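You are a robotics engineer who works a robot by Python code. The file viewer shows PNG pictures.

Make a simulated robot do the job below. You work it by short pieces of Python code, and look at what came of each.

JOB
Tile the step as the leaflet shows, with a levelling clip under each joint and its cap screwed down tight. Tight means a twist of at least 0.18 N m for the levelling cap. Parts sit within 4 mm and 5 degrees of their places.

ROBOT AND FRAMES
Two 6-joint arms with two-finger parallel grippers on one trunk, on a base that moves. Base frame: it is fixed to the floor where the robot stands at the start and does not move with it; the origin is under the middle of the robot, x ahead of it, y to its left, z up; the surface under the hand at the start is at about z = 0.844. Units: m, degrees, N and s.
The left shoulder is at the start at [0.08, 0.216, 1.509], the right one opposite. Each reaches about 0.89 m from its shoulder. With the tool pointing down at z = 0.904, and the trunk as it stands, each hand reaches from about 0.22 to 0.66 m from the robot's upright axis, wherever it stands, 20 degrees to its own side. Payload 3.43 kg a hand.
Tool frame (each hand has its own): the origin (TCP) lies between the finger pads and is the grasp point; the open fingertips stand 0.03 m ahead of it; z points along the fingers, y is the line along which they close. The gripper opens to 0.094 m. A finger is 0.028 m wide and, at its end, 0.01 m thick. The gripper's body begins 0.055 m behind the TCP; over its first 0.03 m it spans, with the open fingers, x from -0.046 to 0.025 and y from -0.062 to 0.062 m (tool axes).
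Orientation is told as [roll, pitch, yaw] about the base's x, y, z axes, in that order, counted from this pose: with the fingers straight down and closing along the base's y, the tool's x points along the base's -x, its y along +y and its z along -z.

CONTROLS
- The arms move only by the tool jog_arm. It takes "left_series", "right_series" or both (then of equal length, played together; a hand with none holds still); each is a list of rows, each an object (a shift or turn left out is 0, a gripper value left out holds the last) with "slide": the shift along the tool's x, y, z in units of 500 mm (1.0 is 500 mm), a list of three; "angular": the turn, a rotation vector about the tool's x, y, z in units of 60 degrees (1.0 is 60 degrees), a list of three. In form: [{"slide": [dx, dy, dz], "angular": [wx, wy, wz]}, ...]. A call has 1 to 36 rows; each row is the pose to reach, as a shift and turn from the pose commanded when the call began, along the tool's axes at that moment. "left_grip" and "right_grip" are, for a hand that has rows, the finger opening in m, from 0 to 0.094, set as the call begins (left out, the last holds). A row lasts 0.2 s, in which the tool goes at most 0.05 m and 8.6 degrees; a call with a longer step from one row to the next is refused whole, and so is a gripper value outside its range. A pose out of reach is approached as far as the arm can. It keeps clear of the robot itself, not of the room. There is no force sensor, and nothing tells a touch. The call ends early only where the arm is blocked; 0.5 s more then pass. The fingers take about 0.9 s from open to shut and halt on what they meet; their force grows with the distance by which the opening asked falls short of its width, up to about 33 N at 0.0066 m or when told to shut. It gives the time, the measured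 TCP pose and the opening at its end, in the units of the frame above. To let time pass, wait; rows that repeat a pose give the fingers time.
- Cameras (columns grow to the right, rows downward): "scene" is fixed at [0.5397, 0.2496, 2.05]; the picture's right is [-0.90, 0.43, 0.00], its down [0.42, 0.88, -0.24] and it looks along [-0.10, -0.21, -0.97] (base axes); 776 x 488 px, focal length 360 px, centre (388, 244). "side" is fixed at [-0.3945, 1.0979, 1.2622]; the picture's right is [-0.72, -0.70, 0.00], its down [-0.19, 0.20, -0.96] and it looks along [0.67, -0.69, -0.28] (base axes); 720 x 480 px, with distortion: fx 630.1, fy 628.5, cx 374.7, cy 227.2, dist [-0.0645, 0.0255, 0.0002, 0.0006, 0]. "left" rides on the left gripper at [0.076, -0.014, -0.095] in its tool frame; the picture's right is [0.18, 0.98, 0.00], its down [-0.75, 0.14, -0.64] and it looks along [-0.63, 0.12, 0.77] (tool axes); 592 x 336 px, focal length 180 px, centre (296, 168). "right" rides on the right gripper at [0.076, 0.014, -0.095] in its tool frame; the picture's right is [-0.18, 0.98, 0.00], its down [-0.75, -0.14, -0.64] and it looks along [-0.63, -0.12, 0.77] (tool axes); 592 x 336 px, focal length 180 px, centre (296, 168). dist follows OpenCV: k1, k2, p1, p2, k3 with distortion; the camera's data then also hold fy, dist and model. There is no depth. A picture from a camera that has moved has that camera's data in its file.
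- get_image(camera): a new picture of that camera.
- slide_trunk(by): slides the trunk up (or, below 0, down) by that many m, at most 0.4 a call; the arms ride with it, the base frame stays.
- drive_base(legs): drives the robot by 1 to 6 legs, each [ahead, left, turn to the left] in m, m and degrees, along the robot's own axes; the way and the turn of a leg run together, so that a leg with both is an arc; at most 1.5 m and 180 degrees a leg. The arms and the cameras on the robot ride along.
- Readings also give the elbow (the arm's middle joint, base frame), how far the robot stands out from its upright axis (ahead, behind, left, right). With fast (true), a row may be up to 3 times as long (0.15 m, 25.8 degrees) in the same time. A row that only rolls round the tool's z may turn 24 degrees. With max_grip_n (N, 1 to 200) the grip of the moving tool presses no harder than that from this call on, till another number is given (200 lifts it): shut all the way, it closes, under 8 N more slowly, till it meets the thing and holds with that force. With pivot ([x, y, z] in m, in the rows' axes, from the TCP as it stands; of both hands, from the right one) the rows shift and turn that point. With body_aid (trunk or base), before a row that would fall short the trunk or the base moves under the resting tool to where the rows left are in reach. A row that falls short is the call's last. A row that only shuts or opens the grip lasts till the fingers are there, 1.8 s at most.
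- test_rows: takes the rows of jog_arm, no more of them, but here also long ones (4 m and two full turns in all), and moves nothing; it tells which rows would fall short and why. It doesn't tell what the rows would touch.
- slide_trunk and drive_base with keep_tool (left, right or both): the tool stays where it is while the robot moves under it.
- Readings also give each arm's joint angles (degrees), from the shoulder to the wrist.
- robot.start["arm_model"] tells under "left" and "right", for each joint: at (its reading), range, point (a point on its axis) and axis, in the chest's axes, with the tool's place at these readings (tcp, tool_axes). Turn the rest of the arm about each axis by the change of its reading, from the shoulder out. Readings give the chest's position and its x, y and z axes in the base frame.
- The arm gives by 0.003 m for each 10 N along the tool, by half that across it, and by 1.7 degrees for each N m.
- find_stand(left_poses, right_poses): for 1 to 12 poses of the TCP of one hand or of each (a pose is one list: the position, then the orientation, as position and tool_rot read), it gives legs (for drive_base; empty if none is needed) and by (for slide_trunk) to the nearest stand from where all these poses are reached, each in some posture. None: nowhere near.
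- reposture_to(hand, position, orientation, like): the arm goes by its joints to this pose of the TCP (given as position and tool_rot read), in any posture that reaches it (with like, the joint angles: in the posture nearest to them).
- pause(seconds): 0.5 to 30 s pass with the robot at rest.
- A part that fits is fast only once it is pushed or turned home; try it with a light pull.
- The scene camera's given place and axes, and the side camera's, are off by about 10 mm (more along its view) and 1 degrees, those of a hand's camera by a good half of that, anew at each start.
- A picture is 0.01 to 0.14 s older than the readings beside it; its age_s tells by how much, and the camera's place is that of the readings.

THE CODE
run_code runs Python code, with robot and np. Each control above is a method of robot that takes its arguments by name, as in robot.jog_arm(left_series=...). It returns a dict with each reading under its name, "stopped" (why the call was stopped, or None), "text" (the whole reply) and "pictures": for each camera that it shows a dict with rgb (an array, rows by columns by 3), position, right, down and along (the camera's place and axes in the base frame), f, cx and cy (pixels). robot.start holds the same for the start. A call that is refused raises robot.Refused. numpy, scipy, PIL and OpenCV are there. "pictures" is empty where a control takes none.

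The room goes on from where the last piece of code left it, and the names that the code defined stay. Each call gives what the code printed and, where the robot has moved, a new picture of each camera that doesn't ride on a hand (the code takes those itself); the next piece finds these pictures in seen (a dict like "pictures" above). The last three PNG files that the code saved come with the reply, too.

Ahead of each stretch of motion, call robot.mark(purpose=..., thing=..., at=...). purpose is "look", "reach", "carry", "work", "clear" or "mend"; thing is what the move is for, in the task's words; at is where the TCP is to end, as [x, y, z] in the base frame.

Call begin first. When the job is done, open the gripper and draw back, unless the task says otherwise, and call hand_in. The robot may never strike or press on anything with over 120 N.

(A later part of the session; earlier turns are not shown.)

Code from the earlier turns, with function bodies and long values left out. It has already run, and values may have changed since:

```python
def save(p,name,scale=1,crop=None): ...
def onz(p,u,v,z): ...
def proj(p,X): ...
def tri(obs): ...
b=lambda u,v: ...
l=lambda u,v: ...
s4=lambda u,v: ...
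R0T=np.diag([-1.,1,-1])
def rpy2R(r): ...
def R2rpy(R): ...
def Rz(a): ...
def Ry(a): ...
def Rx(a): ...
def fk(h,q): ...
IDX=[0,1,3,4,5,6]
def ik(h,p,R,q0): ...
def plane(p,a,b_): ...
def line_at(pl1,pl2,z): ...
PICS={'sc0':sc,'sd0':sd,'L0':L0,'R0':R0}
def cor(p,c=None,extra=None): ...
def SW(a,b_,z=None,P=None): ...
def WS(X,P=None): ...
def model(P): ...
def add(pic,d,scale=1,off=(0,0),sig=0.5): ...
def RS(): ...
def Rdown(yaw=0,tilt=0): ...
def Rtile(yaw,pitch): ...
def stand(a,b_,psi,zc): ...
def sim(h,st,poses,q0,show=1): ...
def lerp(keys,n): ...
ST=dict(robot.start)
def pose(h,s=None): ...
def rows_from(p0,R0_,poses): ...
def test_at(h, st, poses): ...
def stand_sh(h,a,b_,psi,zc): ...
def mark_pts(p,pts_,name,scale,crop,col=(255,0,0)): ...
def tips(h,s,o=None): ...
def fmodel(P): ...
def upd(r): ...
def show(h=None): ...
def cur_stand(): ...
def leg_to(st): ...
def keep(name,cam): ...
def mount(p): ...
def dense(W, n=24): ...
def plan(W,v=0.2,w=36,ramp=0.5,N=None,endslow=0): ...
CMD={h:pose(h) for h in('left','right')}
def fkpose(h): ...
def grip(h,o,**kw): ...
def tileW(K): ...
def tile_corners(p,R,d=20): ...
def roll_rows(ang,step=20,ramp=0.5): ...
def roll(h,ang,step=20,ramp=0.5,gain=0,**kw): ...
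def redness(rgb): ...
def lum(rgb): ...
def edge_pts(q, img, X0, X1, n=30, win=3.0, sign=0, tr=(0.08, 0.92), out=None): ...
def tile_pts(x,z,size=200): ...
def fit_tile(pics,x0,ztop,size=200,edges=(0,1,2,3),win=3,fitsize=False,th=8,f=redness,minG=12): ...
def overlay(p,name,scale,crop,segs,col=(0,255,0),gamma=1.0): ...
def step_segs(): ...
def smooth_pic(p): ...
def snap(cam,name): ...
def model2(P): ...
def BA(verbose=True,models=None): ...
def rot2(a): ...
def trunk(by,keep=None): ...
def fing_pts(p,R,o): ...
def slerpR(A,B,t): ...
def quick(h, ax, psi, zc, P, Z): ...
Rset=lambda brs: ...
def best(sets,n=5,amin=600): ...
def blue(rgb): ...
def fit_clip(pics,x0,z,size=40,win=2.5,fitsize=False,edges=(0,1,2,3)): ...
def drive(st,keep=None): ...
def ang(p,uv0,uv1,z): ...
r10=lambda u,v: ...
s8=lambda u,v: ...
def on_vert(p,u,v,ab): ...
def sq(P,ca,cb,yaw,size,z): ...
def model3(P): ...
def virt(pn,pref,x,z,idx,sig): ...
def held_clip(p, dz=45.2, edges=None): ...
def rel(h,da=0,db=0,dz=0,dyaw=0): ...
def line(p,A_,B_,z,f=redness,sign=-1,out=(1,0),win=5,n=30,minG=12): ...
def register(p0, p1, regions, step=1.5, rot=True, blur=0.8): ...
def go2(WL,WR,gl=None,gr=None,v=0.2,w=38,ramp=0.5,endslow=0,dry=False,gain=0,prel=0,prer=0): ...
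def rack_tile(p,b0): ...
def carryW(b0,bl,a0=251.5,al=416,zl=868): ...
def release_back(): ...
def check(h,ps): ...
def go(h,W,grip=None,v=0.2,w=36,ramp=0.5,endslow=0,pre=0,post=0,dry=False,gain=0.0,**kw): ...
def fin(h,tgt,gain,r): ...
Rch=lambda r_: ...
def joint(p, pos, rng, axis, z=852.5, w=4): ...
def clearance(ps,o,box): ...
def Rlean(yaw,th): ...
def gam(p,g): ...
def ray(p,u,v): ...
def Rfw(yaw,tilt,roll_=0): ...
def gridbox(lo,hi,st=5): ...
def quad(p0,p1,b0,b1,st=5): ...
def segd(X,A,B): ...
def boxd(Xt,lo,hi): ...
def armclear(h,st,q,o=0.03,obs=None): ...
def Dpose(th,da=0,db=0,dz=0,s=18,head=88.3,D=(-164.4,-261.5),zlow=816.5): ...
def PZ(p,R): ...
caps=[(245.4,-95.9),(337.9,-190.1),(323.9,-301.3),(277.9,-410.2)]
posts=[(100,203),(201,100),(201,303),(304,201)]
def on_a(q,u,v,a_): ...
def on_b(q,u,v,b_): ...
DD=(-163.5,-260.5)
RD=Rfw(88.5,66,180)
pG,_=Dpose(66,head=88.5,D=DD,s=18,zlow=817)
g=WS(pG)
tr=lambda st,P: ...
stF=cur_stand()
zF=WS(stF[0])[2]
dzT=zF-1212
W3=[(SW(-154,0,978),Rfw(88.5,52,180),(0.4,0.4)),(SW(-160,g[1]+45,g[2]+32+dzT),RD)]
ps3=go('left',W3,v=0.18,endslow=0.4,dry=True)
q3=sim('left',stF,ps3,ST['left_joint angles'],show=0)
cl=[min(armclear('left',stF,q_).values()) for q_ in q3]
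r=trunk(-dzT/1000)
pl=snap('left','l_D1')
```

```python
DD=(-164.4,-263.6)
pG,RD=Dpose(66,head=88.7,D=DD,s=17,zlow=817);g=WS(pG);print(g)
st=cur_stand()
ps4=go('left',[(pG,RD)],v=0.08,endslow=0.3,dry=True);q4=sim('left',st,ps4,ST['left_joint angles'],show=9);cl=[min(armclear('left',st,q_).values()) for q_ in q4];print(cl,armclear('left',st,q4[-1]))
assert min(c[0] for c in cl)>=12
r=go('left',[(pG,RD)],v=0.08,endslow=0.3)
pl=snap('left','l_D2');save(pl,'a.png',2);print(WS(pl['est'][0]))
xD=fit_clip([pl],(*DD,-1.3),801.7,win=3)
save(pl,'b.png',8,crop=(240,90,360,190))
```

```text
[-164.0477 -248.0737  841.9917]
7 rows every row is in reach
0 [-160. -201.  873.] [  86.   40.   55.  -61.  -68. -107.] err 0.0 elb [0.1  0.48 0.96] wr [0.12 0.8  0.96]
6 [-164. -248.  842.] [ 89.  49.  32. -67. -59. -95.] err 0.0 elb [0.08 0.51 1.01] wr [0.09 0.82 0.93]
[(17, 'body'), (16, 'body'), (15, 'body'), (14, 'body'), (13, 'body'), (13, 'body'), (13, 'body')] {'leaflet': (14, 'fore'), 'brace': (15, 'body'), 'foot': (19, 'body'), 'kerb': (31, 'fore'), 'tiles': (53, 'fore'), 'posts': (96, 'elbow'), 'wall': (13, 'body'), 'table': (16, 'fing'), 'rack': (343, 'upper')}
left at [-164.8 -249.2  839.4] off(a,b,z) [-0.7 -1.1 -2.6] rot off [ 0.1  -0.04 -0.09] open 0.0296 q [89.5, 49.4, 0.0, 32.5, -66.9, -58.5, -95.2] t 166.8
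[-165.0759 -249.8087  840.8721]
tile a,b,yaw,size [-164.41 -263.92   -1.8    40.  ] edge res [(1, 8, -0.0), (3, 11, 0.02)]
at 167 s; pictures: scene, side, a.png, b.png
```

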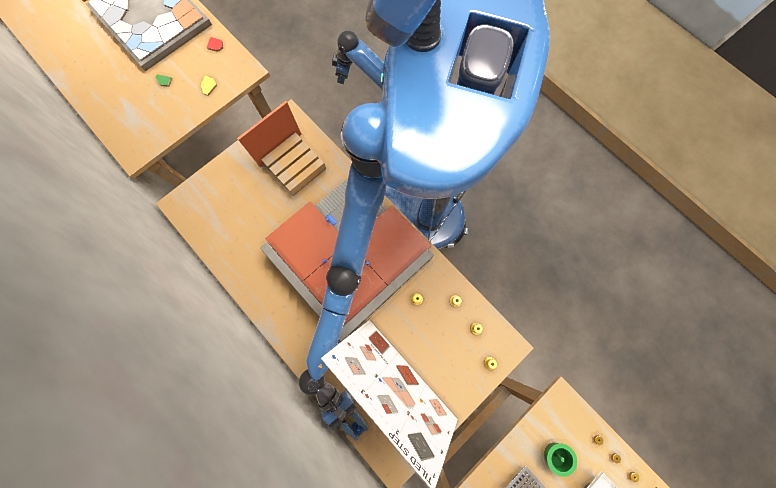

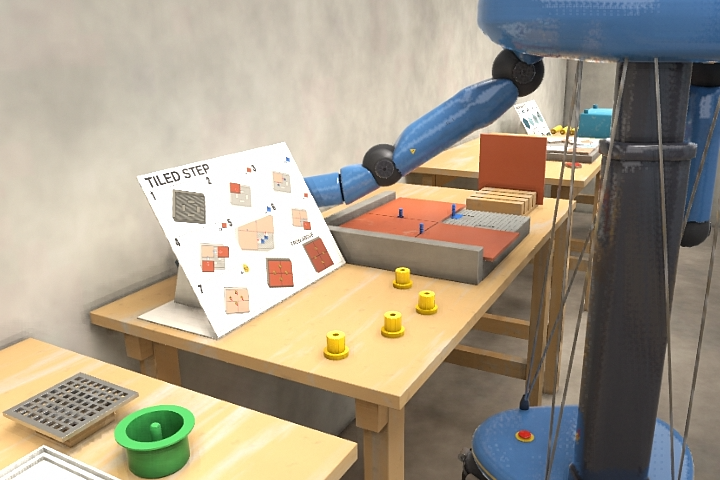

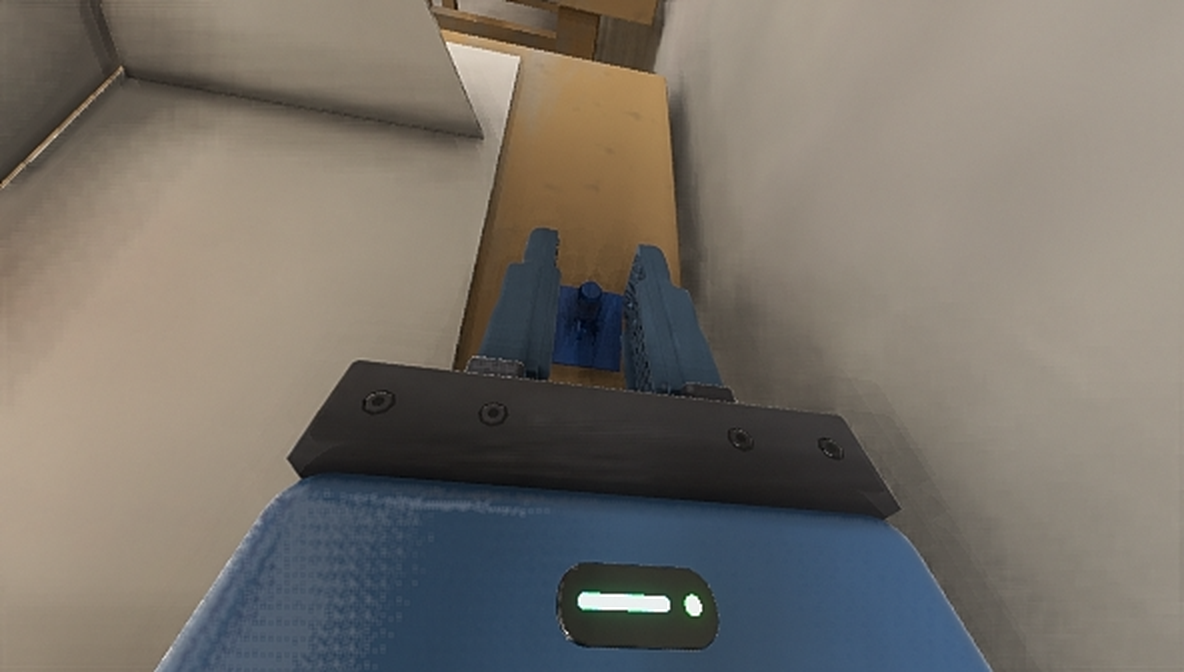

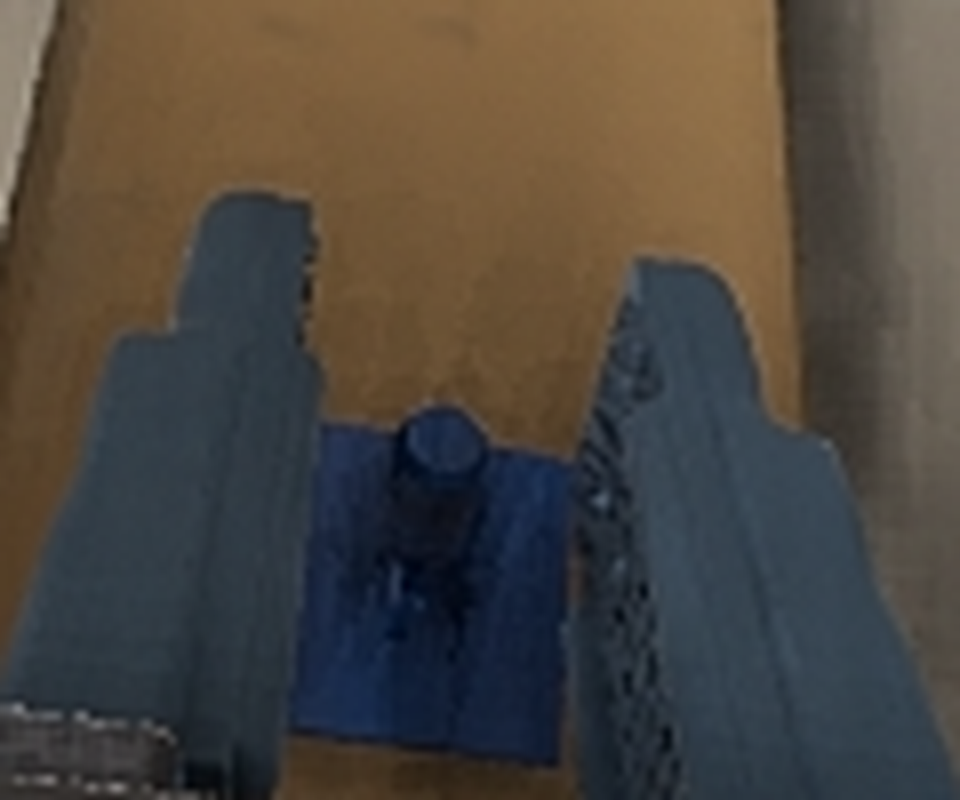

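```python
r=grip('left',0.0)
pl=snap('left','l_D3');print(WS(pl['est'][0]))
save(pl,'a.png',8,crop=(240,100,360,200))
p2=PICS['l_D2'];q=cor(p2)
for uv in [(297,728),(559,762),(325,424),(568,463)]: print(WS(onz(q,240+uv[0]/8,90+uv[1]/8,0.8017)).round(1))
print('post top',WS(onz(q,240+445/8,90+440/8,0.834)).round(1))
print([ (WS(PICS[k]['tool'][0]).round(1)) for k in('l_D2','l_D3')])
```

```text
left at [-164.8 -248.7  839.2] off(a,b,z) [-0.8 -0.6 -2.8] rot off [ 0.1 -0.  -0.1] open 0.008 q [89.4, 49.4, 0.0, 32.5, -66.9, -58.5, -95.2] t 168.2
[-165.148  -249.2669  840.6734]
[-154.8 -244.4  801.7]
[-184.1 -243.5  801.7]
[-154.5 -283.6  801.7]
[-184.6 -282.5  801.7]
post top [-164.9 -262.8  834. ]
[array([-164.8, -249.2,  839.4]), array([-164.8, -248.7,  839.2])]
at 168 s; pictures: scene, side, a.png
```

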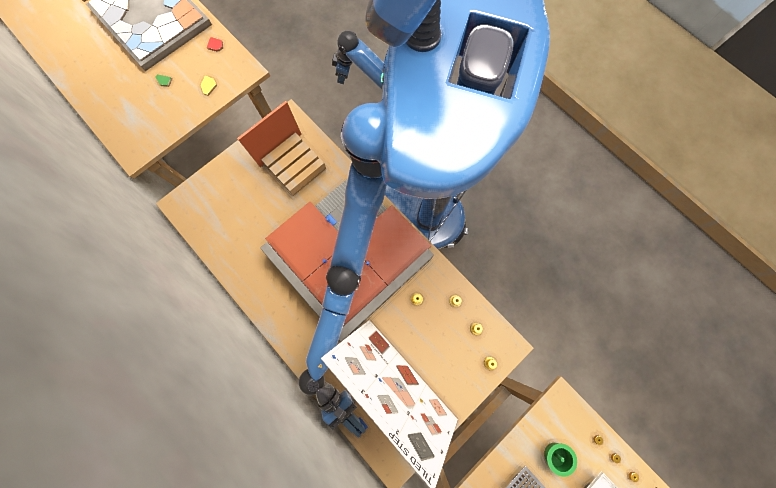

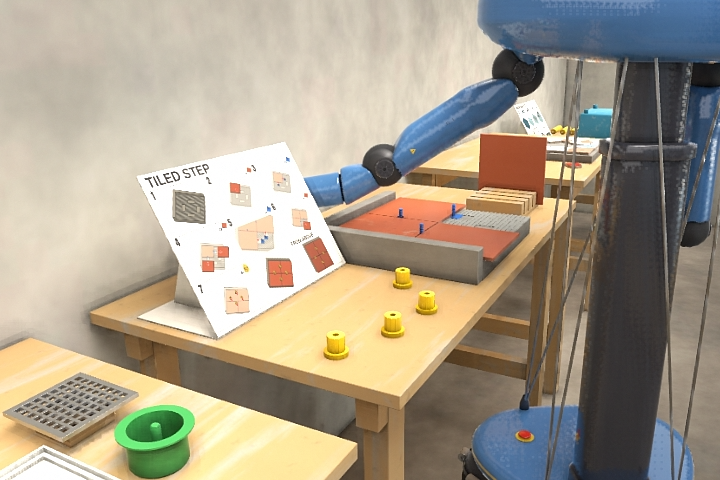

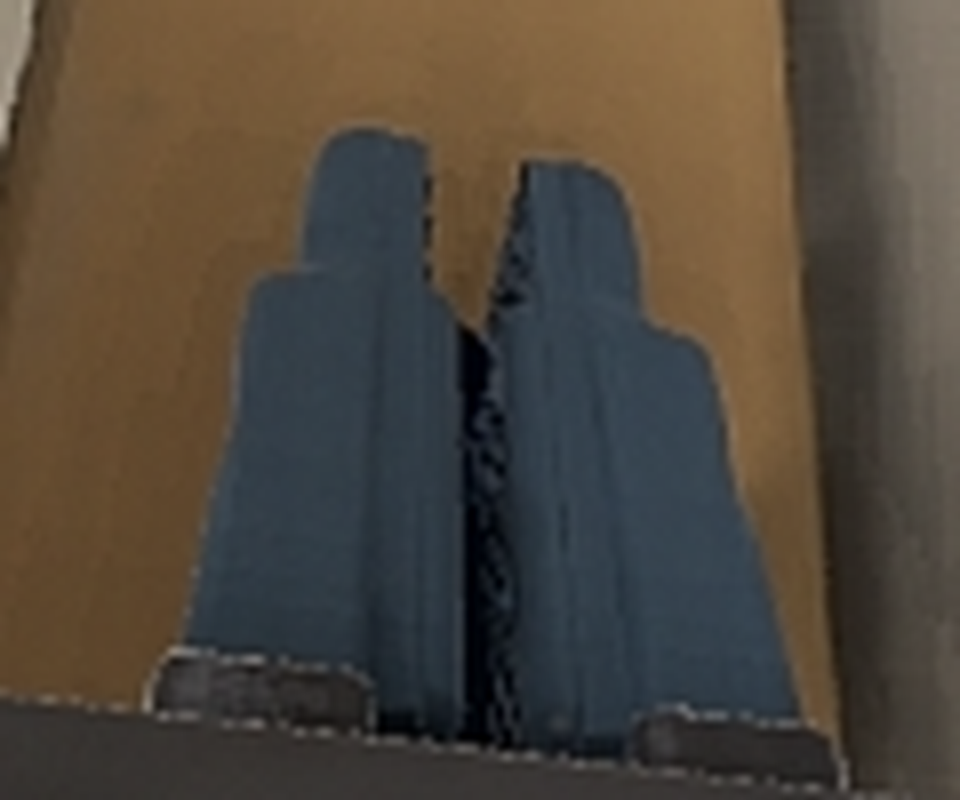

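```python
def test_chain(h,segs,q0=None):
    # segs: list of (stand, poses); all expressed for the present stand, tested as one way
    c0,Rc0=cur_stand();P=[(c0+Rc0@st[1].T@(p-st[0]),Rc0@st[1].T@R) for st,ps in segs for p,R in ps]
    return len(P),robot.test_rows(**{h+'_series':rows_from(*CMD[h],P)})['text']
def arc(st0,st1,n=6):
    d=(st0[1].T@(st1[0]-st0[0]))[:2];Rr=st0[1].T@st1[1];T=np.arctan2(Rr[1,0],Rr[0,0])+1e-9
    Vf=lambda th:np.array([[np.sin(th),-(1-np.cos(th))],[1-np.cos(th),np.sin(th)]])/th
    lg=np.linalg.solve(Vf(T),d)
    return [(st0[0]+st0[1]@np.r_[Vf(T*f_+1e-9)@lg*f_,0],st0[1]@Rz(np.degrees(T*f_))) for f_ in np.linspace(0,1,n)]
stL=cur_stand();zL=1213.5
for ZT in (1350,1365):
    stH=(SW(*WS(stL[0])[:2],ZT),stL[1]);stV=stand(768,30,-20.5,ZT)
    hov=(SW(-160,-199,874),RD);hovH=(SW(-160,-199,874+ZT-zL),RD)
    K2=(SW(110,160,985),Rfw(32,62,180))
    W5=[(SW(-152,-20,1000),Rfw(80,64,180),(0.35,0.35)),K2]
    ps5=plan([hovH]+W5,0.2,36);q5=sim('left',stH,ps5,[86,40,0,55,-61,-68,-107],show=4);print([min(armclear('left',stH,q_,0.008).values()) for q_ in q5])
    qq=q5[-1];A=arc(stH,stV)
    for st in A: qq=sim('left',st,[K2],qq)[-1]
    R4=Rfw(0,66,180);W6=[(SW(317.5,227,925),R4,(0.3,0.5)),(SW(317.5,227,880),R4),(SW(317.5,201,880),R4)]
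    ps6=plan([K2]+W6,0.2,36);q6=sim('left',stV,ps6,qq,show=3)
    print(ZT,test_chain('left',[(stL,[hov]),(stH,ps5[1::2])]+[(st,[K2]) for st in A]+[(stV,ps6[::2]+ps6[-1:])]))
```

```text
0 [-160. -194. 1010.] [  85.   40.   57.  -61.  -69. -108.] err 0.0 elb [0.1  0.47 1.09] wr [0.13 0.79 1.09]
4 [-149.  -54. 1002.] [  72.   25.   81.  -59.  -79. -114.] err 0.0 elb [0.14 0.39 1.04] wr [0.23 0.69 1.09]
8 [-42.  55. 994.] [  64.   -3.  118.  -50.  -75. -129.] err 0.0 elb [0.09 0.23 0.99] wr [0.22 0.51 1.09]
12 [ 85. 143. 986.] [  54.  -35.  141.  -43.  -60. -132.] err 0.0 elb [-0.02  0.07  1.03] wr [0.16 0.33 1.08]
14 [110. 160. 985.] [  50.  -41.  143.  -45.  -57. -129.] err 0.0 elb [-0.06  0.05  1.05] wr [0.15 0.3  1.08]
[(17, 'body'), (19, 'body'), (22, 'body'), (26, 'body'), (32, 'body'), (45, 'body'), (51, 'fing'), (51, 'fing'), (59, 'fing'), (74, 'fore'), (80, 'fore'), (93, 'fing'), (96, 'body'), (92, 'fing'), (90, 'fing')]
0 [110. 160. 985.] [  50.  -41.  143.  -45.  -57. -129.] err 0.0 elb [-0.06  0.05  1.05] wr [0.15 0.3  1.08]
0 [110. 160. 985.] [  13.  -29.  137.  -57.  -83. -116.] err 0.0 elb [-0.06  0.18  1.01] wr [0.25 0.26 1.08]
0 [110. 160. 985.] [  -4.  -13.  127.  -60.  -92. -115.] err 0.0 elb [0.03 0.22 0.99] wr [0.34 0.2  1.08]
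0 [110. 160. 985.] [ -14.    1.  112.  -61.  -94. -114.] err 0.0 elb [0.12 0.21 0.99] wr [0.42 0.13 1.08]
0 [110. 160. 985.] [ -22.   15.   94.  -61.  -92. -111.] err 0.0 elb [0.2  0.17 1.01] wr [0.49 0.05 1.08]
0 [110. 160. 985.] [ -28.   30.   71.  -61.  -87. -104.] err 0.0 elb [0.27 0.11 1.06] wr [ 0.55 -0.03  1.08]
0 [114. 161. 984.] [ -28.   30.   72.  -61.  -87. -105.] err 0.0 elb [0.27 0.11 1.05] wr [ 0.55 -0.04  1.08]
3 [205. 191. 958.] [ -38.   16.   86.  -61.  -83. -108.] err 0.0 elb [0.19 0.13 1.01] wr [ 0.44 -0.07  1.05]
6 [306. 223. 921.] [ -51.    6.   93.  -63.  -79. -105.] err 0.0 elb [0.13 0.16 0.99] wr [ 0.33 -0.09  1.01]
9 [318. 201. 880.] [ -51.    1.   91.  -64.  -74. -100.] err 0.0 elb [0.11 0.18 0.99] wr [ 0.31 -0.07  0.96]
1350 (20, "left hand would fall short: row 7, 8, 9, 10, 11, 12, 13, 14, 15, 16, 17, 18, 19, 20 (row 7: the arm would meet the robot's body; short by 0.068 m and 10.0 degrees; another posture of the arm reaches the last pose; with body_aid the robot looks for a place from which the rows are in reach)")
0 [-160. -194. 1025.] [  85.   40.   57.  -61.  -69. -108.] err 0.0 elb [0.1  0.47 1.11] wr [0.13 0.79 1.11]
4 [-149.  -55. 1005.] [  73.   25.   79.  -59.  -78. -113.] err 0.0 elb [0.14 0.39 1.05] wr [0.23 0.69 1.09]
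8 [-43.  55. 994.] [  64.   -4.  116.  -51.  -73. -127.] err 0.0 elb [0.09 0.23 1.  ] wr [0.22 0.51 1.09]
12 [ 85. 143. 986.] [  54.  -35.  138.  -45.  -58. -129.] err 0.0 elb [-0.02  0.07  1.05] wr [0.16 0.33 1.08]
14 [110. 160. 985.] [  50.  -41.  140.  -46.  -55. -126.] err 0.0 elb [-0.06  0.05  1.07] wr [0.15 0.3  1.08]
[(17, 'body'), (20, 'body'), (22, 'body'), (26, 'body'), (30, 'body'), (44, 'body'), (51, 'fing'), (51, 'fing'), (58, 'fing'), (80, 'fing'), (90, 'fing'), (93, 'fing'), (96, 'body'), (92, 'fing'), (90, 'fing')]
0 [110. 160. 985.] [  50.  -41.  140.  -46.  -55. -126.] err 0.0 elb [-0.06  0.05  1.07] wr [0.15 0.3  1.08]
0 [110. 160. 985.] [  13.  -29.  135.  -57.  -81. -113.] err 0.0 elb [-0.06  0.18  1.03] wr [0.25 0.26 1.08]
0 [110. 160. 985.] [  -4.  -14.  125.  -60.  -91. -113.] err 0.0 elb [0.03 0.22 1.  ] wr [0.34 0.2  1.08]
0 [110. 160. 985.] [ -14.    0.  110.  -61.  -93. -112.] err 0.0 elb [0.12 0.21 1.  ] wr [0.42 0.13 1.08]
0 [110. 160. 985.] [ -22.   15.   92.  -61.  -91. -109.] err 0.0 elb [0.2  0.17 1.02] wr [0.49 0.05 1.08]
0 [110. 160. 985.] [ -28.   30.   68.  -61.  -86. -102.] err 0.0 elb [0.27 0.11 1.07] wr [ 0.55 -0.03  1.08]
0 [114. 161. 984.] [ -28.   30.   69.  -61.  -86. -102.] err 0.0 elb [0.27 0.12 1.07] wr [ 0.55 -0.04  1.08]
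3 [205. 191. 958.] [ -38.   16.   84.  -61.  -82. -105.] err 0.0 elb [0.19 0.13 1.03] wr [ 0.44 -0.07  1.05]
6 [306. 223. 921.] [ -51.    6.   90.  -63.  -77. -103.] err 0.0 elb [0.13 0.16 1.01] wr [ 0.33 -0.09  1.01]
9 [318. 201. 880.] [-51.   1.  88. -65. -73. -97.] err 0.0 elb [0.11 0.18 1.  ] wr [ 0.31 -0.07  0.96]
1365 (20, "left hand would fall short: row 7, 8, 9, 10, 11, 12, 13, 14, 15, 16, 17, 18, 19, 20 (row 7: the arm would meet the robot's body; short by 0.072 m and 11.0 degrees; another posture of the arm reaches the last pose; with body_aid the robot looks for a place from which the rows are in reach)")
at 168 s; pictures: scene, side
```

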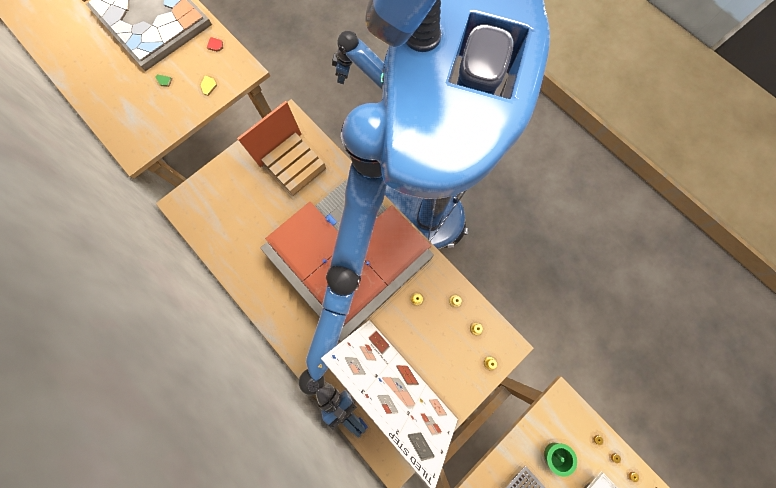

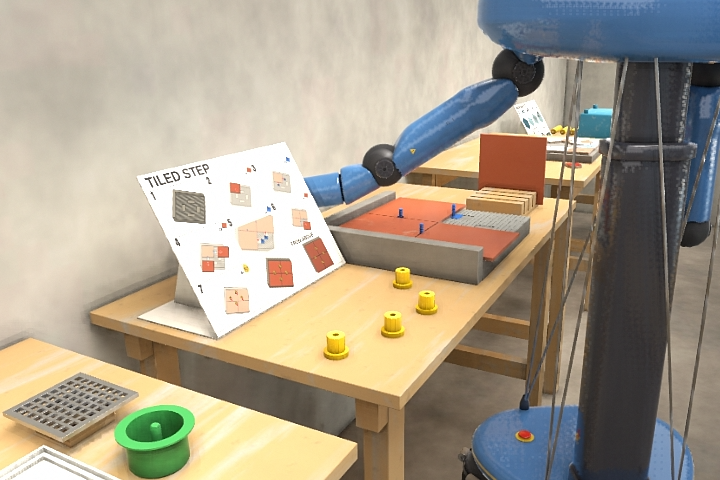

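```python
ZT=1355
stH=(SW(*WS(stL[0])[:2],ZT),stL[1]);stV=stand(766,30,-21,ZT)
hovH=(SW(-160,-199,874+ZT-zL),RD)
K2=(SW(-112,42,1000),Rfw(22,64,180))
W5=[(SW(-156,-30,1005),Rfw(76,65,180),(0.3,0.4)),K2]
ps5=plan([hovH]+W5,0.2,36);q5=sim('left',stH,ps5,[86,40,0,55,-61,-68,-107],show=4);print([min(armclear('left',stH,q_,0.008).values()) for q_ in q5])
qq=q5[-1];A=arc(stH,stV)
for st in A: qq=sim('left',st,[K2],qq)[-1];print('     ',min(armclear('left',st,qq,0.008).values()))
ps6=plan([K2]+W6,0.2,36);q6=sim('left',stV,ps6,qq,show=4)
print(test_chain('left',[(stL,[hov]),(stH,ps5[1::2])]+[(st,[K2]) for st in A]+[(stV,ps6[::2]+ps6[-1:])]))
# right arm
c0,Rc0=cur_stand();pk=(stV[0]+stV[1]@Rc0.T@(CMD['right'][0]-c0),stV[1]@Rc0.T@CMD['right'][1]);print('park',WS(pk[0]))
Wc=carryW(648,312,zl=866);Wc[0]=(SW(251.5,648,1055),Rtile(0,0))
Rm=RS()@Ry(-42)@Rz(-48)@R0T
PR=[pk,(SW(400,560,1050),Rfw(-30,12,25)),(SW(251.5,648,1058),Rdown(0)),(SW(251.5,648,990),Rdown(0))]+[w[:2] for w in Wc]+[(SW(416,312,850),Rtile(-90,90)),(SW(480,312,850),Rtile(-90,90)),(SW(517,308,868),Rm),(SW(470,304,878),Rdown(0)),(SW(416,304,878),Rdown(0))]
print(test_chain('right',[(stV,PR)]));qr=sim('right',stV,PR,ST['right_joint angles'],show=1)
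```

```text
0 [-160. -194. 1015.] [  85.   39.   57.  -61.  -69. -108.] err 0.0 elb [0.1  0.47 1.1 ] wr [0.13 0.79 1.1 ]
4 [-155.  -54. 1006.] [  73.   24.   83.  -57.  -74. -117.] err 0.0 elb [0.13 0.39 1.04] wr [0.22 0.69 1.09]
8 [-133.    7. 1002.] [  74.    8.  105.  -37.  -59. -142.] err 0.0 elb [0.1 0.3 1. ] wr [0.19 0.59 1.09]
12 [-113.   41. 1000.] [  79.   -1.  115.   -8.  -50. -172.] err 11.8 elb [0.09 0.25 0.99] wr [0.14 0.55 1.09]
13 [-112.   42. 1000.] [  79.   -1.  115.   -7.  -50. -172.] err 14.3 elb [0.09 0.25 0.99] wr [0.14 0.55 1.09]
[(17, 'body'), (20, 'body'), (23, 'body'), (26, 'body'), (32, 'body'), (37, 'body'), (40, 'body'), (41, 'body'), (42, 'body'), (43, 'body'), (45, 'body'), (47, 'body'), (55, 'body'), (57, 'body')]
0 [-112.   42. 1000.] [  79.   -1.  115.   -7.  -50. -172.] err 14.3 elb [0.09 0.25 0.99] wr [0.14 0.55 1.09]
      (57, 'body')
0 [-112.   42. 1000.] [  59.   -0.  115.  -18.  -53. -162.] err 0.0 elb [0.1  0.25 0.99] wr [0.26 0.51 1.09]
      (49, 'body')
0 [-112.   42. 1000.] [  38.    6.  107.  -31.  -57. -148.] err 0.0 elb [0.14 0.26 1.  ] wr [0.38 0.45 1.09]
      (49, 'body')
0 [-112.   42. 1000.] [  21.   16.   94.  -40.  -59. -138.] err 0.0 elb [0.2  0.26 1.02] wr [0.5  0.37 1.09]
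      (49, 'body')
0 [-112.   42. 1000.] [   7.   29.   74.  -47.  -58. -127.] err 0.0 elb [0.28 0.24 1.05] wr [0.6  0.28 1.09]
      (49, 'body')
0 [-112.   42. 1000.] [  -4.   48.   39.  -58.  -50. -110.] err 0.0 elb [0.37 0.2  1.14] wr [0.69 0.18 1.09]
      (49, 'body')
0 [-108.   44.  999.] [  -4.   47.   41.  -57.  -51. -111.] err 0.0 elb [0.37 0.2  1.14] wr [0.69 0.18 1.09]
4 [ 20.  99. 977.] [ -14.   25.   75.  -53.  -61. -120.] err 0.0 elb [0.26 0.17 1.04] wr [0.57 0.09 1.06]
8 [161. 160. 952.] [ -30.   11.   91.  -57.  -68. -116.] err 0.0 elb [0.17 0.16 1.01] wr [0.45 0.01 1.04]
12 [300. 220. 919.] [ -50.    5.   93.  -63.  -77. -105.] err 0.0 elb [0.12 0.16 1.  ] wr [ 0.33 -0.08  1.  ]
15 [318. 201. 880.] [-51.   1.  90. -65. -74. -99.] err 0.0 elb [0.11 0.18 0.99] wr [ 0.31 -0.07  0.96]
(23, 'left hand would fall short: row 8, 9, 10 (row 8: joint 6 at its end (1 is at the shoulder); short by 0.006 m and 4.0 degrees; another posture of the arm reaches the last pose; with body_aid the robot looks for a place from which the rows are in reach)')
park [500.3226 459.9047 902.4581]
(21, 'right hand would fall short: row 2, 3, 8, 9, 10, 11, 19, 20, 21 (row 2: joint 5 at its end (1 is at the shoulder); short by 0.103 m and 5.0 degrees; another posture of the arm reaches the last pose; with body_aid the robot looks for a place from which the rows are in reach)')
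0 [500. 460. 902.] [  16.   -9.  125.    0. -101.  -22.] err 0.0 elb [ 0.06 -0.21  0.99] wr [ 0.35 -0.29  1.1 ]
1 [ 400.  560. 1050.] [  19.   21.  114.    3. -115.  -33.] err 32.9 elb [ 0.23 -0.27  1.03] wr [ 0.47 -0.35  1.23]
2 [ 252.  648. 1058.] [  16.   60.   47.    0. -107.  -37.] err 0.0 elb [ 0.4  -0.31  1.21] wr [ 0.7  -0.39  1.26]
3 [252. 648. 990.] [ 16.  58.  39.   0. -97. -37.] err 0.0 elb [ 0.39 -0.31  1.2 ] wr [ 0.7  -0.39  1.2 ]
4 [ 252.  648. 1055.] [  16.   60.   47.    0. -107.  -37.] err 0.0 elb [ 0.4  -0.31  1.21] wr [ 0.7  -0.39  1.26]
5 [ 252.  623. 1054.] [  15.   57.   51.    3. -110.  -31.] err 0.0 elb [ 0.39 -0.3   1.19] wr [ 0.7  -0.38  1.26]
6 [ 256.  604. 1053.] [  15.   55.   56.    7. -114.  -22.] err 0.0 elb [ 0.39 -0.3   1.18] wr [ 0.69 -0.38  1.26]
7 [ 265.  573. 1050.] [  15.   50.   64.   14. -115.   -8.] err 10.9 elb [ 0.37 -0.29  1.15] wr [ 0.67 -0.38  1.24]
8 [ 282.  525. 1037.] [  16.   38.   81.   26. -115.   12.] err 12.2 elb [ 0.32 -0.29  1.09] wr [ 0.61 -0.37  1.22]
9 [ 305.  468. 1015.] [  16.   24.  100.   36. -109.   31.] err 0.0 elb [ 0.25 -0.27  1.04] wr [ 0.53 -0.34  1.18]
10 [335. 406. 984.] [ 14.   4. 115.  40. -89.  42.] err 0.0 elb [ 0.14 -0.23  1.  ] wr [ 0.43 -0.3   1.12]
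11 [365. 357. 950.] [ 10. -14. 120.  44. -60.  41.] err 0.0 elb [ 0.03 -0.21  0.99] wr [ 0.34 -0.26  1.05]
12 [389. 332. 920.] [  5. -24. 114.  63. -35.  23.] err 0.0 elb [-0.03 -0.2   1.01] wr [ 0.28 -0.23  0.97]
13 [405. 318. 895.] [  1. -27. 106. 101. -24. -14.] err 0.0 elb [-0.05 -0.21  1.02] wr [ 0.25 -0.22  0.92]
14 [413. 314. 878.] [ -1. -27.  99. 125. -26. -39.] err 0.0 elb [-0.05 -0.22  1.01] wr [ 0.24 -0.21  0.88]
15 [416. 312. 866.] [ -2. -26.  95. 135. -28. -49.] err 0.0 elb [-0.05 -0.22  1.01] wr [ 0.24 -0.21  0.87]
16 [416. 312. 850.] [ -2. -25.  91. 139. -30. -53.] err 0.0 elb [-0.04 -0.22  1.01] wr [ 0.24 -0.21  0.85]
17 [480. 312. 850.] [ 11. -33.  95. 127. -41. -45.] err 0.0 elb [-0.08 -0.18  1.03] wr [ 0.18 -0.23  0.85]
18 [517. 308. 868.] [  2. -38. 130.  19. -54.  19.] err 0.0 elb [-0.11 -0.21  1.05] wr [ 0.2  -0.22  1.02]
19 [470. 304. 878.] [ -13.   -6.  120.    0. -113.   -8.] err 0.0 elb [ 0.08 -0.22  0.99] wr [ 0.37 -0.15  1.08]
20 [416. 304. 878.] [ -14.    2.  111.    0. -113.   -7.] err 0.0 elb [ 0.13 -0.2   0.99] wr [ 0.42 -0.13  1.08]
at 168 s; pictures: scene, side
```

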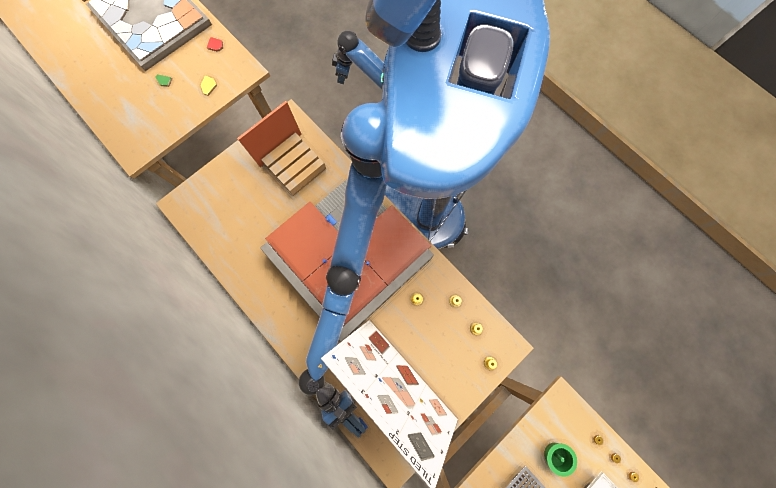

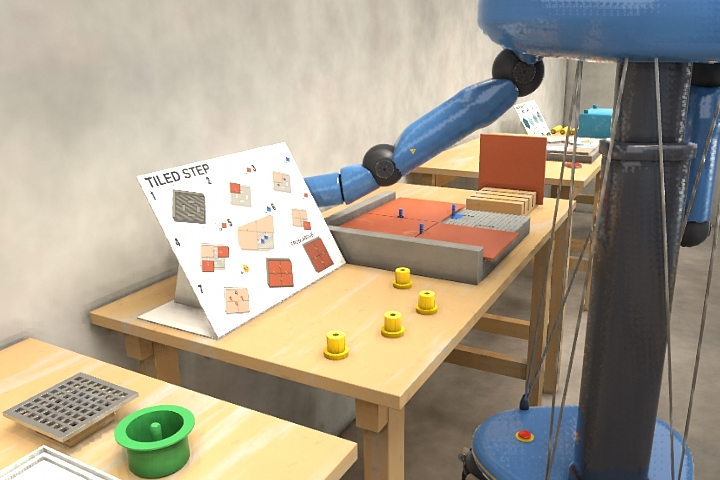

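```python
ZT=1375
stH=(SW(*WS(stL[0])[:2],ZT),stL[1]);stV=stand(760,30,-21,ZT)
hovH=(SW(-160,-199,874+ZT-zL),RD)
K2=(SW(-62,25,1005),Rfw(42,57,180))
W5=[(SW(-152,-45,1020),Rfw(78,65,180),(0.3,0.4)),K2]
print({k:v for k,v in armclear('left',stH,np.array([85.3,40.3,0,55.7,-61,-68.7,-107.7]),0.008).items() if v[0]<40})
ps5=plan([hovH]+W5,0.2,36);q5=sim('left',stH,ps5,[86,40,0,55,-61,-68,-107],show=4);print([min(armclear('left',stH,q_,0.008).values()) for q_ in q5])
qq=q5[-1];A=arc(stH,stV)
for st in A: qq=sim('left',st,[K2],qq)[-1];print('     ',min(armclear('left',st,qq,0.008).values()))
ps6=plan([K2]+W6,0.2,36);q6=sim('left',stV,ps6,qq,show=4)
base=[(stL,[hov]),(stH,ps5[2::3])]+[(st,[K2]) for st in A[::2]+A[-1:]]+[(stV,ps6[::3]+ps6[-1:])]
print(test_chain('left',base))
PC=[(SW(300,150,930),Rdown(-90,20))]
for (a,b_),(pa,pb) in zip(caps,posts): PC+=[(SW(a,b_,930),Rdown(-60)),(SW(a,b_,845),Rdown(-60)),(SW(pa,pb,930),Rdown(-60)),(SW(pa,pb,895),Rdown(-60))]
q7=sim('left',stV,PC,q6[-1])
print(test_chain('left',[(stL,[hov]),(stV,[K2]+PC[1:9])]));print(test_chain('left',[(stL,[hov]),(stV,[K2]+PC[9:])]))
```

```text
{'leaflet': (34, 'fore'), 'wall': (16, 'body')}
0 [-160. -195. 1035.] [  85.   39.   57.  -61.  -69. -108.] err 0.0 elb [0.1  0.47 1.12] wr [0.13 0.79 1.12]
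4 [-150.  -65. 1022.] [  74.   24.   81.  -58.  -75. -116.] err 0.0 elb [0.13 0.39 1.06] wr [0.22 0.69 1.11]
8 [ -90.    3. 1010.] [  75.    4.  111.  -36.  -66. -142.] err 0.0 elb [0.1  0.28 1.02] wr [0.18 0.57 1.11]
11 [ -62.   25. 1005.] [  78.   -3.  119.  -23.  -63. -156.] err 0.0 elb [0.08 0.23 1.01] wr [0.15 0.53 1.12]
[(17, 'body'), (20, 'body'), (24, 'body'), (24, 'body'), (22, 'body'), (22, 'body'), (31, 'body'), (36, 'fing'), (34, 'fing'), (36, 'fing'), (40, 'fing'), (40, 'fing')]
0 [ -62.   25. 1005.] [  78.   -3.  119.  -23.  -63. -156.] err 0.0 elb [0.08 0.23 1.01] wr [0.15 0.53 1.12]
      (40, 'fing')
0 [ -62.   25. 1005.] [  54.   -1.  117.  -35.  -70. -142.] err 0.0 elb [0.1  0.24 1.01] wr [0.27 0.48 1.12]
      (40, 'fing')
0 [ -62.   25. 1005.] [  33.    5.  109.  -44.  -77. -132.] err 0.0 elb [0.14 0.25 1.02] wr [0.39 0.42 1.12]
      (40, 'fing')
0 [ -62.   25. 1005.] [  17.   16.   96.  -49.  -80. -123.] err 0.0 elb [0.21 0.25 1.04] wr [0.5  0.34 1.12]
      (40, 'fing')
0 [ -62.   25. 1005.] [   4.   29.   75.  -52.  -79. -115.] err 0.0 elb [0.29 0.23 1.08] wr [0.6  0.25 1.12]
      (40, 'fing')
0 [ -62.   25. 1005.] [  -7.   48.   40.  -56.  -72. -100.] err 0.0 elb [0.37 0.18 1.16] wr [0.69 0.15 1.12]
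      (40, 'fing')
0 [ -58.   27. 1004.] [  -7.   47.   42.  -55.  -73. -101.] err 0.0 elb [0.37 0.18 1.16] wr [0.68 0.14 1.12]
4 [ 65.  93. 978.] [ -18.   24.   77.  -55.  -76. -110.] err 0.0 elb [0.25 0.16 1.06] wr [0.55 0.06 1.08]
8 [201. 165. 950.] [ -36.   10.   90.  -59.  -76. -108.] err 0.0 elb [0.16 0.16 1.02] wr [ 0.42 -0.03  1.04]
12 [318. 226. 890.] [-53.   5.  84. -65. -75. -96.] err 0.0 elb [0.12 0.16 1.02] wr [ 0.31 -0.09  0.97]
14 [318. 201. 880.] [-52.   1.  87. -66. -74. -95.] err 0.0 elb [0.11 0.18 1.01] wr [ 0.3  -0.07  0.96]
(15, 'every row is in reach')
0 [300. 150. 930.] [ -30.    6.  110.  -16. -102.  -44.] err 0.0 elb [0.14 0.18 1.02] wr [0.41 0.03 1.12]
1 [245. -96. 930.] [  14.    4.  114.   -0. -115.  -53.] err 10.2 elb [0.14 0.23 1.02] wr [0.43 0.3  1.13]
2 [245. -96. 845.] [  14.    2.  101.   -0. -103.  -53.] err 0.0 elb [0.13 0.23 1.01] wr [0.44 0.3  1.05]
3 [100. 203. 930.] [-13.  49.  43.   0. -92. -26.] err 0.0 elb [0.37 0.15 1.16] wr [0.68 0.08 1.14]
4 [100. 203. 895.] [-13.  51.  33.   0. -83. -26.] err 0.0 elb [0.38 0.15 1.17] wr [0.68 0.08 1.1 ]
5 [ 338. -190.  930.] [  31.  -11.  129.   -0. -115.  -70.] err 12.0 elb [0.05 0.2  1.01] wr [0.31 0.35 1.13]
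6 [ 338. -190.  845.] [  31.  -13.  116.   -0. -103.  -70.] err 0.0 elb [0.04 0.19 1.01] wr [0.32 0.36 1.05]
7 [201. 100. 930.] [ -10.   21.   91.    0. -112.  -29.] err 0.0 elb [0.24 0.19 1.05] wr [0.55 0.14 1.14]
8 [201. 100. 895.] [ -10.   20.   86.    0. -106.  -29.] err 0.0 elb [0.24 0.19 1.05] wr [0.55 0.14 1.1 ]
9 [ 324. -301.  930.] [  50.   -3.  121.   -0. -115.  -89.] err 12.6 elb [0.09 0.23 1.01] wr [0.28 0.46 1.13]
10 [ 324. -301.  845.] [  50.   -5.  108.   -0. -104.  -89.] err 0.0 elb [0.09 0.22 1.01] wr [0.29 0.47 1.05]
11 [201. 303. 930.] [-27.  45.  49.   0. -94. -12.] err 0.0 elb [0.33 0.09 1.15] wr [ 0.62 -0.05  1.14]
12 [201. 303. 895.] [-27.  47.  41.   0. -87. -12.] err 0.0 elb [0.34 0.09 1.15] wr [ 0.62 -0.05  1.1 ]
13 [ 278. -410.  930.] [  60.   14.  102.   -0. -115.  -99.] err 1.5 elb [0.14 0.32 1.03] wr [0.29 0.58 1.13]
14 [ 278. -410.  845.] [  60.   11.   90.   -0. -101.  -99.] err 0.0 elb [0.13 0.31 1.03] wr [0.29 0.58 1.05]
15 [304. 201. 930.] [ -27.   19.   94.    0. -113.  -12.] err 0.0 elb [0.22 0.15 1.04] wr [0.49 0.   1.14]
16 [304. 201. 895.] [ -27.   18.   90.    0. -107.  -12.] err 0.0 elb [0.21 0.15 1.04] wr [0.49 0.   1.1 ]
(10, 'left hand would fall short: row 3, 7 (row 3: joint 5 at its end (1 is at the shoulder); short by 0.094 m and 28.0 degrees; another posture of the arm reaches the last pose; with body_aid the robot looks for a place from which the rows are in reach)')
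(10, 'left hand would fall short: row 3, 7 (row 3: joint 5 at its end (1 is at the shoulder); short by 0.106 m and 20.0 degrees; another posture of the arm reaches the last pose; with body_aid the robot looks for a place from which the rows are in reach)')
at 168 s; pictures: scene, side
```

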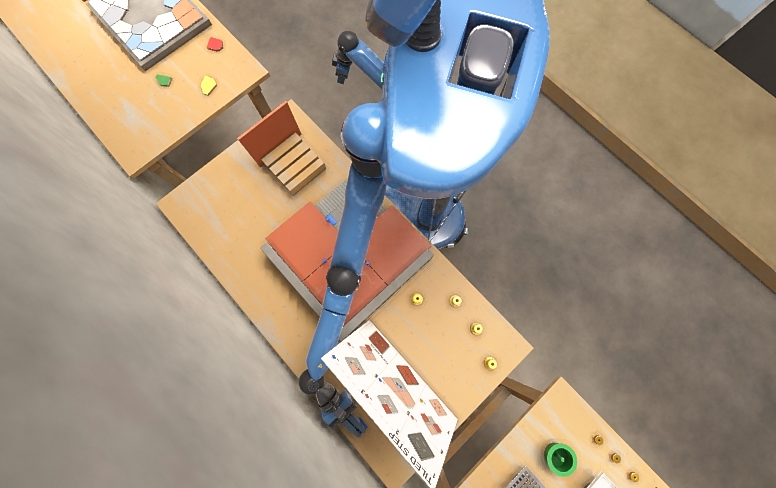

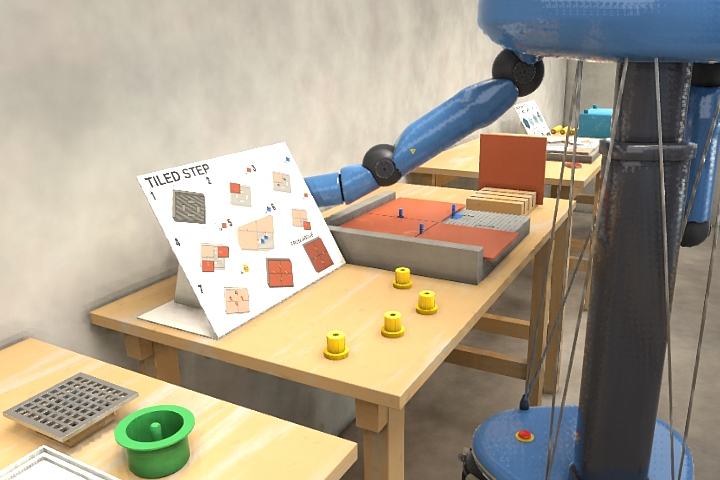

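```python
robot.mark(purpose='carry',thing='levelling clip',at=SW(317.5,203,882).tolist())
W=[(SW(-163,-243,858),RD,(0.5,0.4)),(SW(-160,-199,874),RD)]
ps=go('left',W,v=0.12,dry=True);qs=sim('left',stL,ps,ST['left_joint angles'],show=0);print([min(armclear('left',stL,q_,0.008).values()) for q_ in qs])
r=go('left',W,v=0.12)
r=trunk((ZT-zL)/1000);print(r['stopped'],ST['left_opening'])
r=go('left',W5,v=0.2);show()
pl=snap('left','l_K3');save(pl,'a.png',2)
```

```text
6 rows every row is in reach
[(13, 'body'), (14, 'body'), (15, 'body'), (16, 'body'), (17, 'body'), (17, 'body')]
left at [-161.2 -198.9  871.3] off(a,b,z) [-1.2  0.1 -2.7] rot off [ 0.1 -0.  -0.1] open 0.008 q [85.2, 40.2, 0.0, 55.8, -61.4, -68.5, -107.2] t 169.7
trunk 1.2132 -> 1.3724 [-0.706, 0.134]
None 0.008
left at [ -63.1   26.7 1001.7] off(a,b,z) [-1.1  1.7 -3.3] rot off [0.14 0.26 0.02] open 0.008 q [77.4, -2.9, 0.0, 118.9, -23.0, -63.6, -155.5] t 175.1
left [ -63.1   26.7 1001.7] rpy(step) [  -0.5   56.9 -138.4] open 0.008 q [77.4, -2.9, 0.0, 118.9, -23.0, -63.6, -155.5]
right [660.3 776.2 922.3] rpy(step) [ -5.7 -14.1 -52.8] open 0.0339 q [15.7, -8.9, 0.0, 125.7, 0.1, -101.7, -22.1]
chest [ 596.5  275.7 1372.5] psi -60.0 t 175.1
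at 175 s; pictures: scene, side, a.png
```

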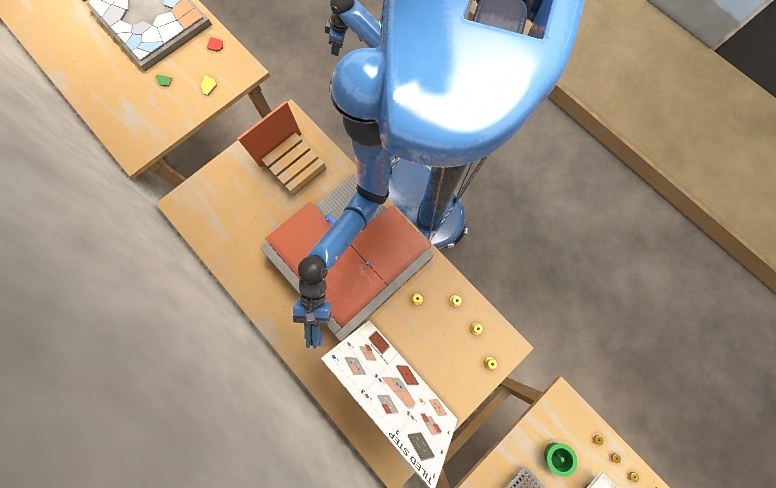

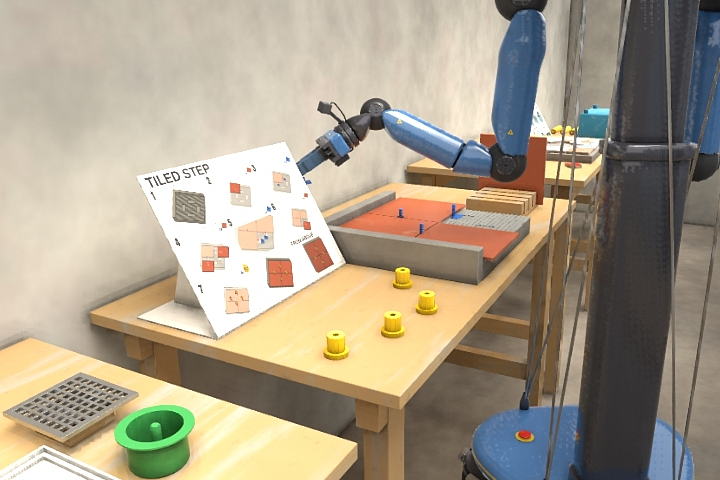

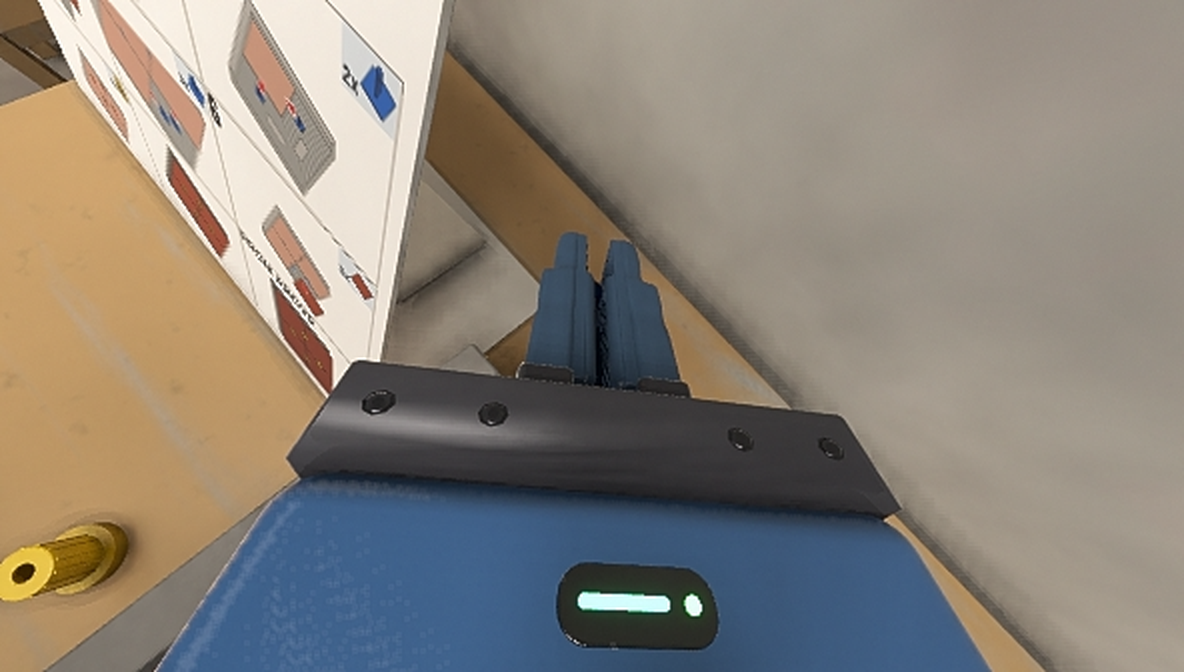

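```python
stV=stand(762,27,-21,ZT)
r=drive(stV,keep='left');print(r['stopped'])
c_,Rc_=cur_stand();print('shoulders',WS(c_+Rc_@np.array([0.0796,0.2156,0])),WS(c_+Rc_@np.array([0.0796,-0.2156,0])))
stV=cur_stand()
R4=Rfw(0,66,180)
W6=[(SW(317.5,227.5,925),R4,(0.25,0.55)),(SW(317.5,227.5,892),R4)]
ps6=go('left',W6,v=0.22,endslow=0.4,dry=True);q6=sim('left',stV,ps6,ST['left_joint angles'],show=4)
print([WS(p).round().astype(int).tolist() for p,R in ps6]);print([min(armclear('left',stV,q_,0.008).values()) for q_ in q6])
check('left',ps6+[(SW(317.5,227.5,879),R4),(SW(317.5,200,879),R4)])
```

```text
leg [-0.2929, 0.0833, 38.98]
left [ -64.2   23.9 1001.4] rpy(step) [  -0.4   56.8 -138.1] open 0.008 q [-6.7, 50.0, 0.0, 37.0, -55.9, -71.4, -99.1]
right [493.7 456.7 921.5] rpy(step) [ -5.6 -14.1 -13.6] open 0.0339 q [15.7, -8.9, 0.0, 125.7, 0.1, -101.7, -22.1]
chest [ 762.3   27.9 1372.9] psi -20.7 t 181.9
None
shoulders [ 611.7745 -145.73   1372.9272] [ 763.9527  257.7228 1372.841 ]
14 rows every row is in reach
0 [ -60.   26. 1000.] [ -7.  49.  38. -56. -72. -99.] err 0.0 elb [0.38 0.18 1.16] wr [0.69 0.14 1.11]
4 [ 79. 100. 973.] [ -20.   23.   78.  -55.  -76. -110.] err 0.0 elb [0.24 0.15 1.05] wr [0.54 0.04 1.07]
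8 [232. 182. 942.] [ -40.    8.   91.  -60.  -77. -106.] err 0.0 elb [0.15 0.16 1.02] wr [ 0.39 -0.05  1.03]
12 [318. 228. 894.] [-53.   5.  84. -65. -75. -96.] err 0.0 elb [0.12 0.16 1.02] wr [ 0.31 -0.1   0.98]
13 [318. 228. 892.] [-53.   5.  84. -65. -75. -96.] err 0.0 elb [0.12 0.16 1.02] wr [ 0.31 -0.1   0.98]
[[-60, 26, 1000], [-35, 40, 996], [3, 60, 988], [41, 80, 980], [79, 100, 973], [117, 121, 965], [156, 141, 957], [194, 161, 950], [232, 182, 942], [270, 202, 933], [302, 219, 922], [318, 228, 905], [318, 228, 894], [318, 228, 892]]
[(42, 'fing'), (49, 'fing'), (67, 'fing'), (81, 'fing'), (89, 'body'), (74, 'body'), (74, 'body'), (65, 'fing'), (64, 'fing'), (55, 'fing'), (44, 'fing'), (30, 'fing'), (21, 'fing'), (19, 'fing')]
at 182 s; pictures: scene, side
```

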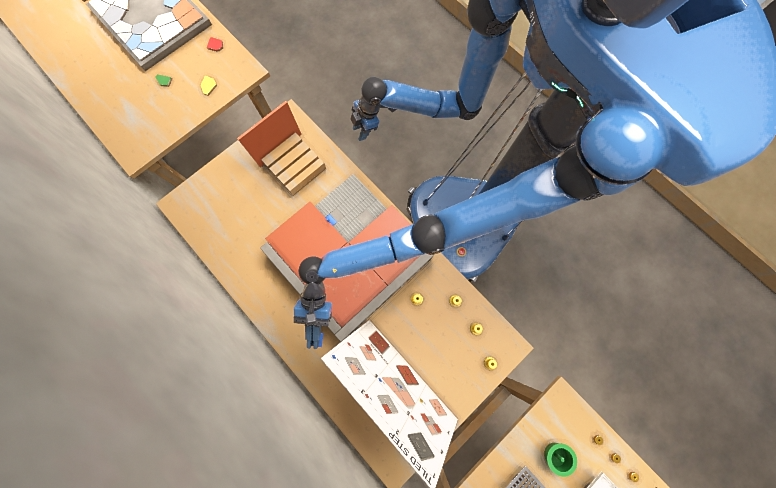

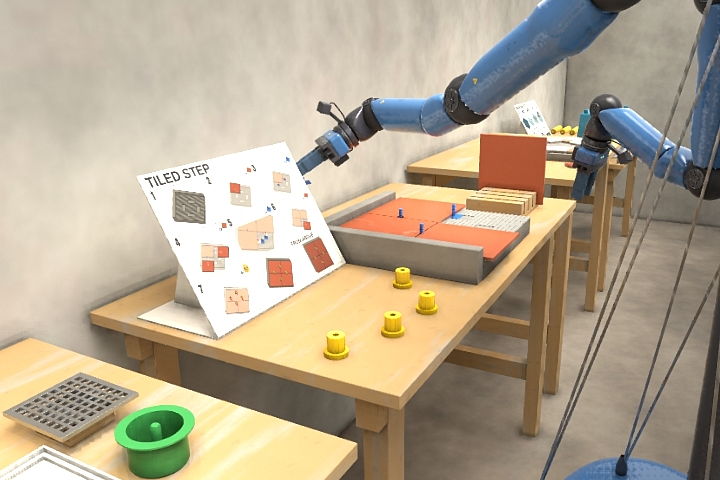

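```python
W6=[(SW(317.3,227.5,925),R4,(0.25,0.55)),(SW(317.3,227.5,893),R4)]
r=go('left',W6,v=0.22,endslow=0.4)
pl=snap('left','l_D4');t=WS(pl['est'][0]);print(t)
def rect(a0,a1,b0,b1,z): 
    c=[SW(a0,b0,z),SW(a0,b1,z),SW(a1,b1,z),SW(a1,b0,z)];return [(c[i],c[(i+1)%4]) for i in range(4)]
overlay(pl,'a.png',6,(210,50,390,200),rect(281.5,325.5,152,251.5,844.5));save(pl,'b.png',2)
line(pl,(215,200.5),(330,200.5),852.5,f=Rch,out=(0,1),win=4)
line(pl,(200,215),(200,275),852.5,f=Rch,out=(1,0),win=3)
pr=snap('right','r_D4');save(pr,'c.png',2)
```

```text
left at [317.8 226.2 893.9] off(a,b,z) [ 0.5 -1.3  0.9] rot off [-0.16 -0.   -0.26] open 0.008 q [-53.3, 4.7, 0.0, 85.3, -65.1, -75.2, -96.6] t 185.0
[317.3878 225.8054 894.7207]
 line b =198.96 at 272 slope 0.67 deg n=30 sd 0.34
 line a =198.89 at 245 slope -0.10 deg n=30 sd 0.18
at 185 s; pictures: scene, side, a.png, b.png, c.png
```

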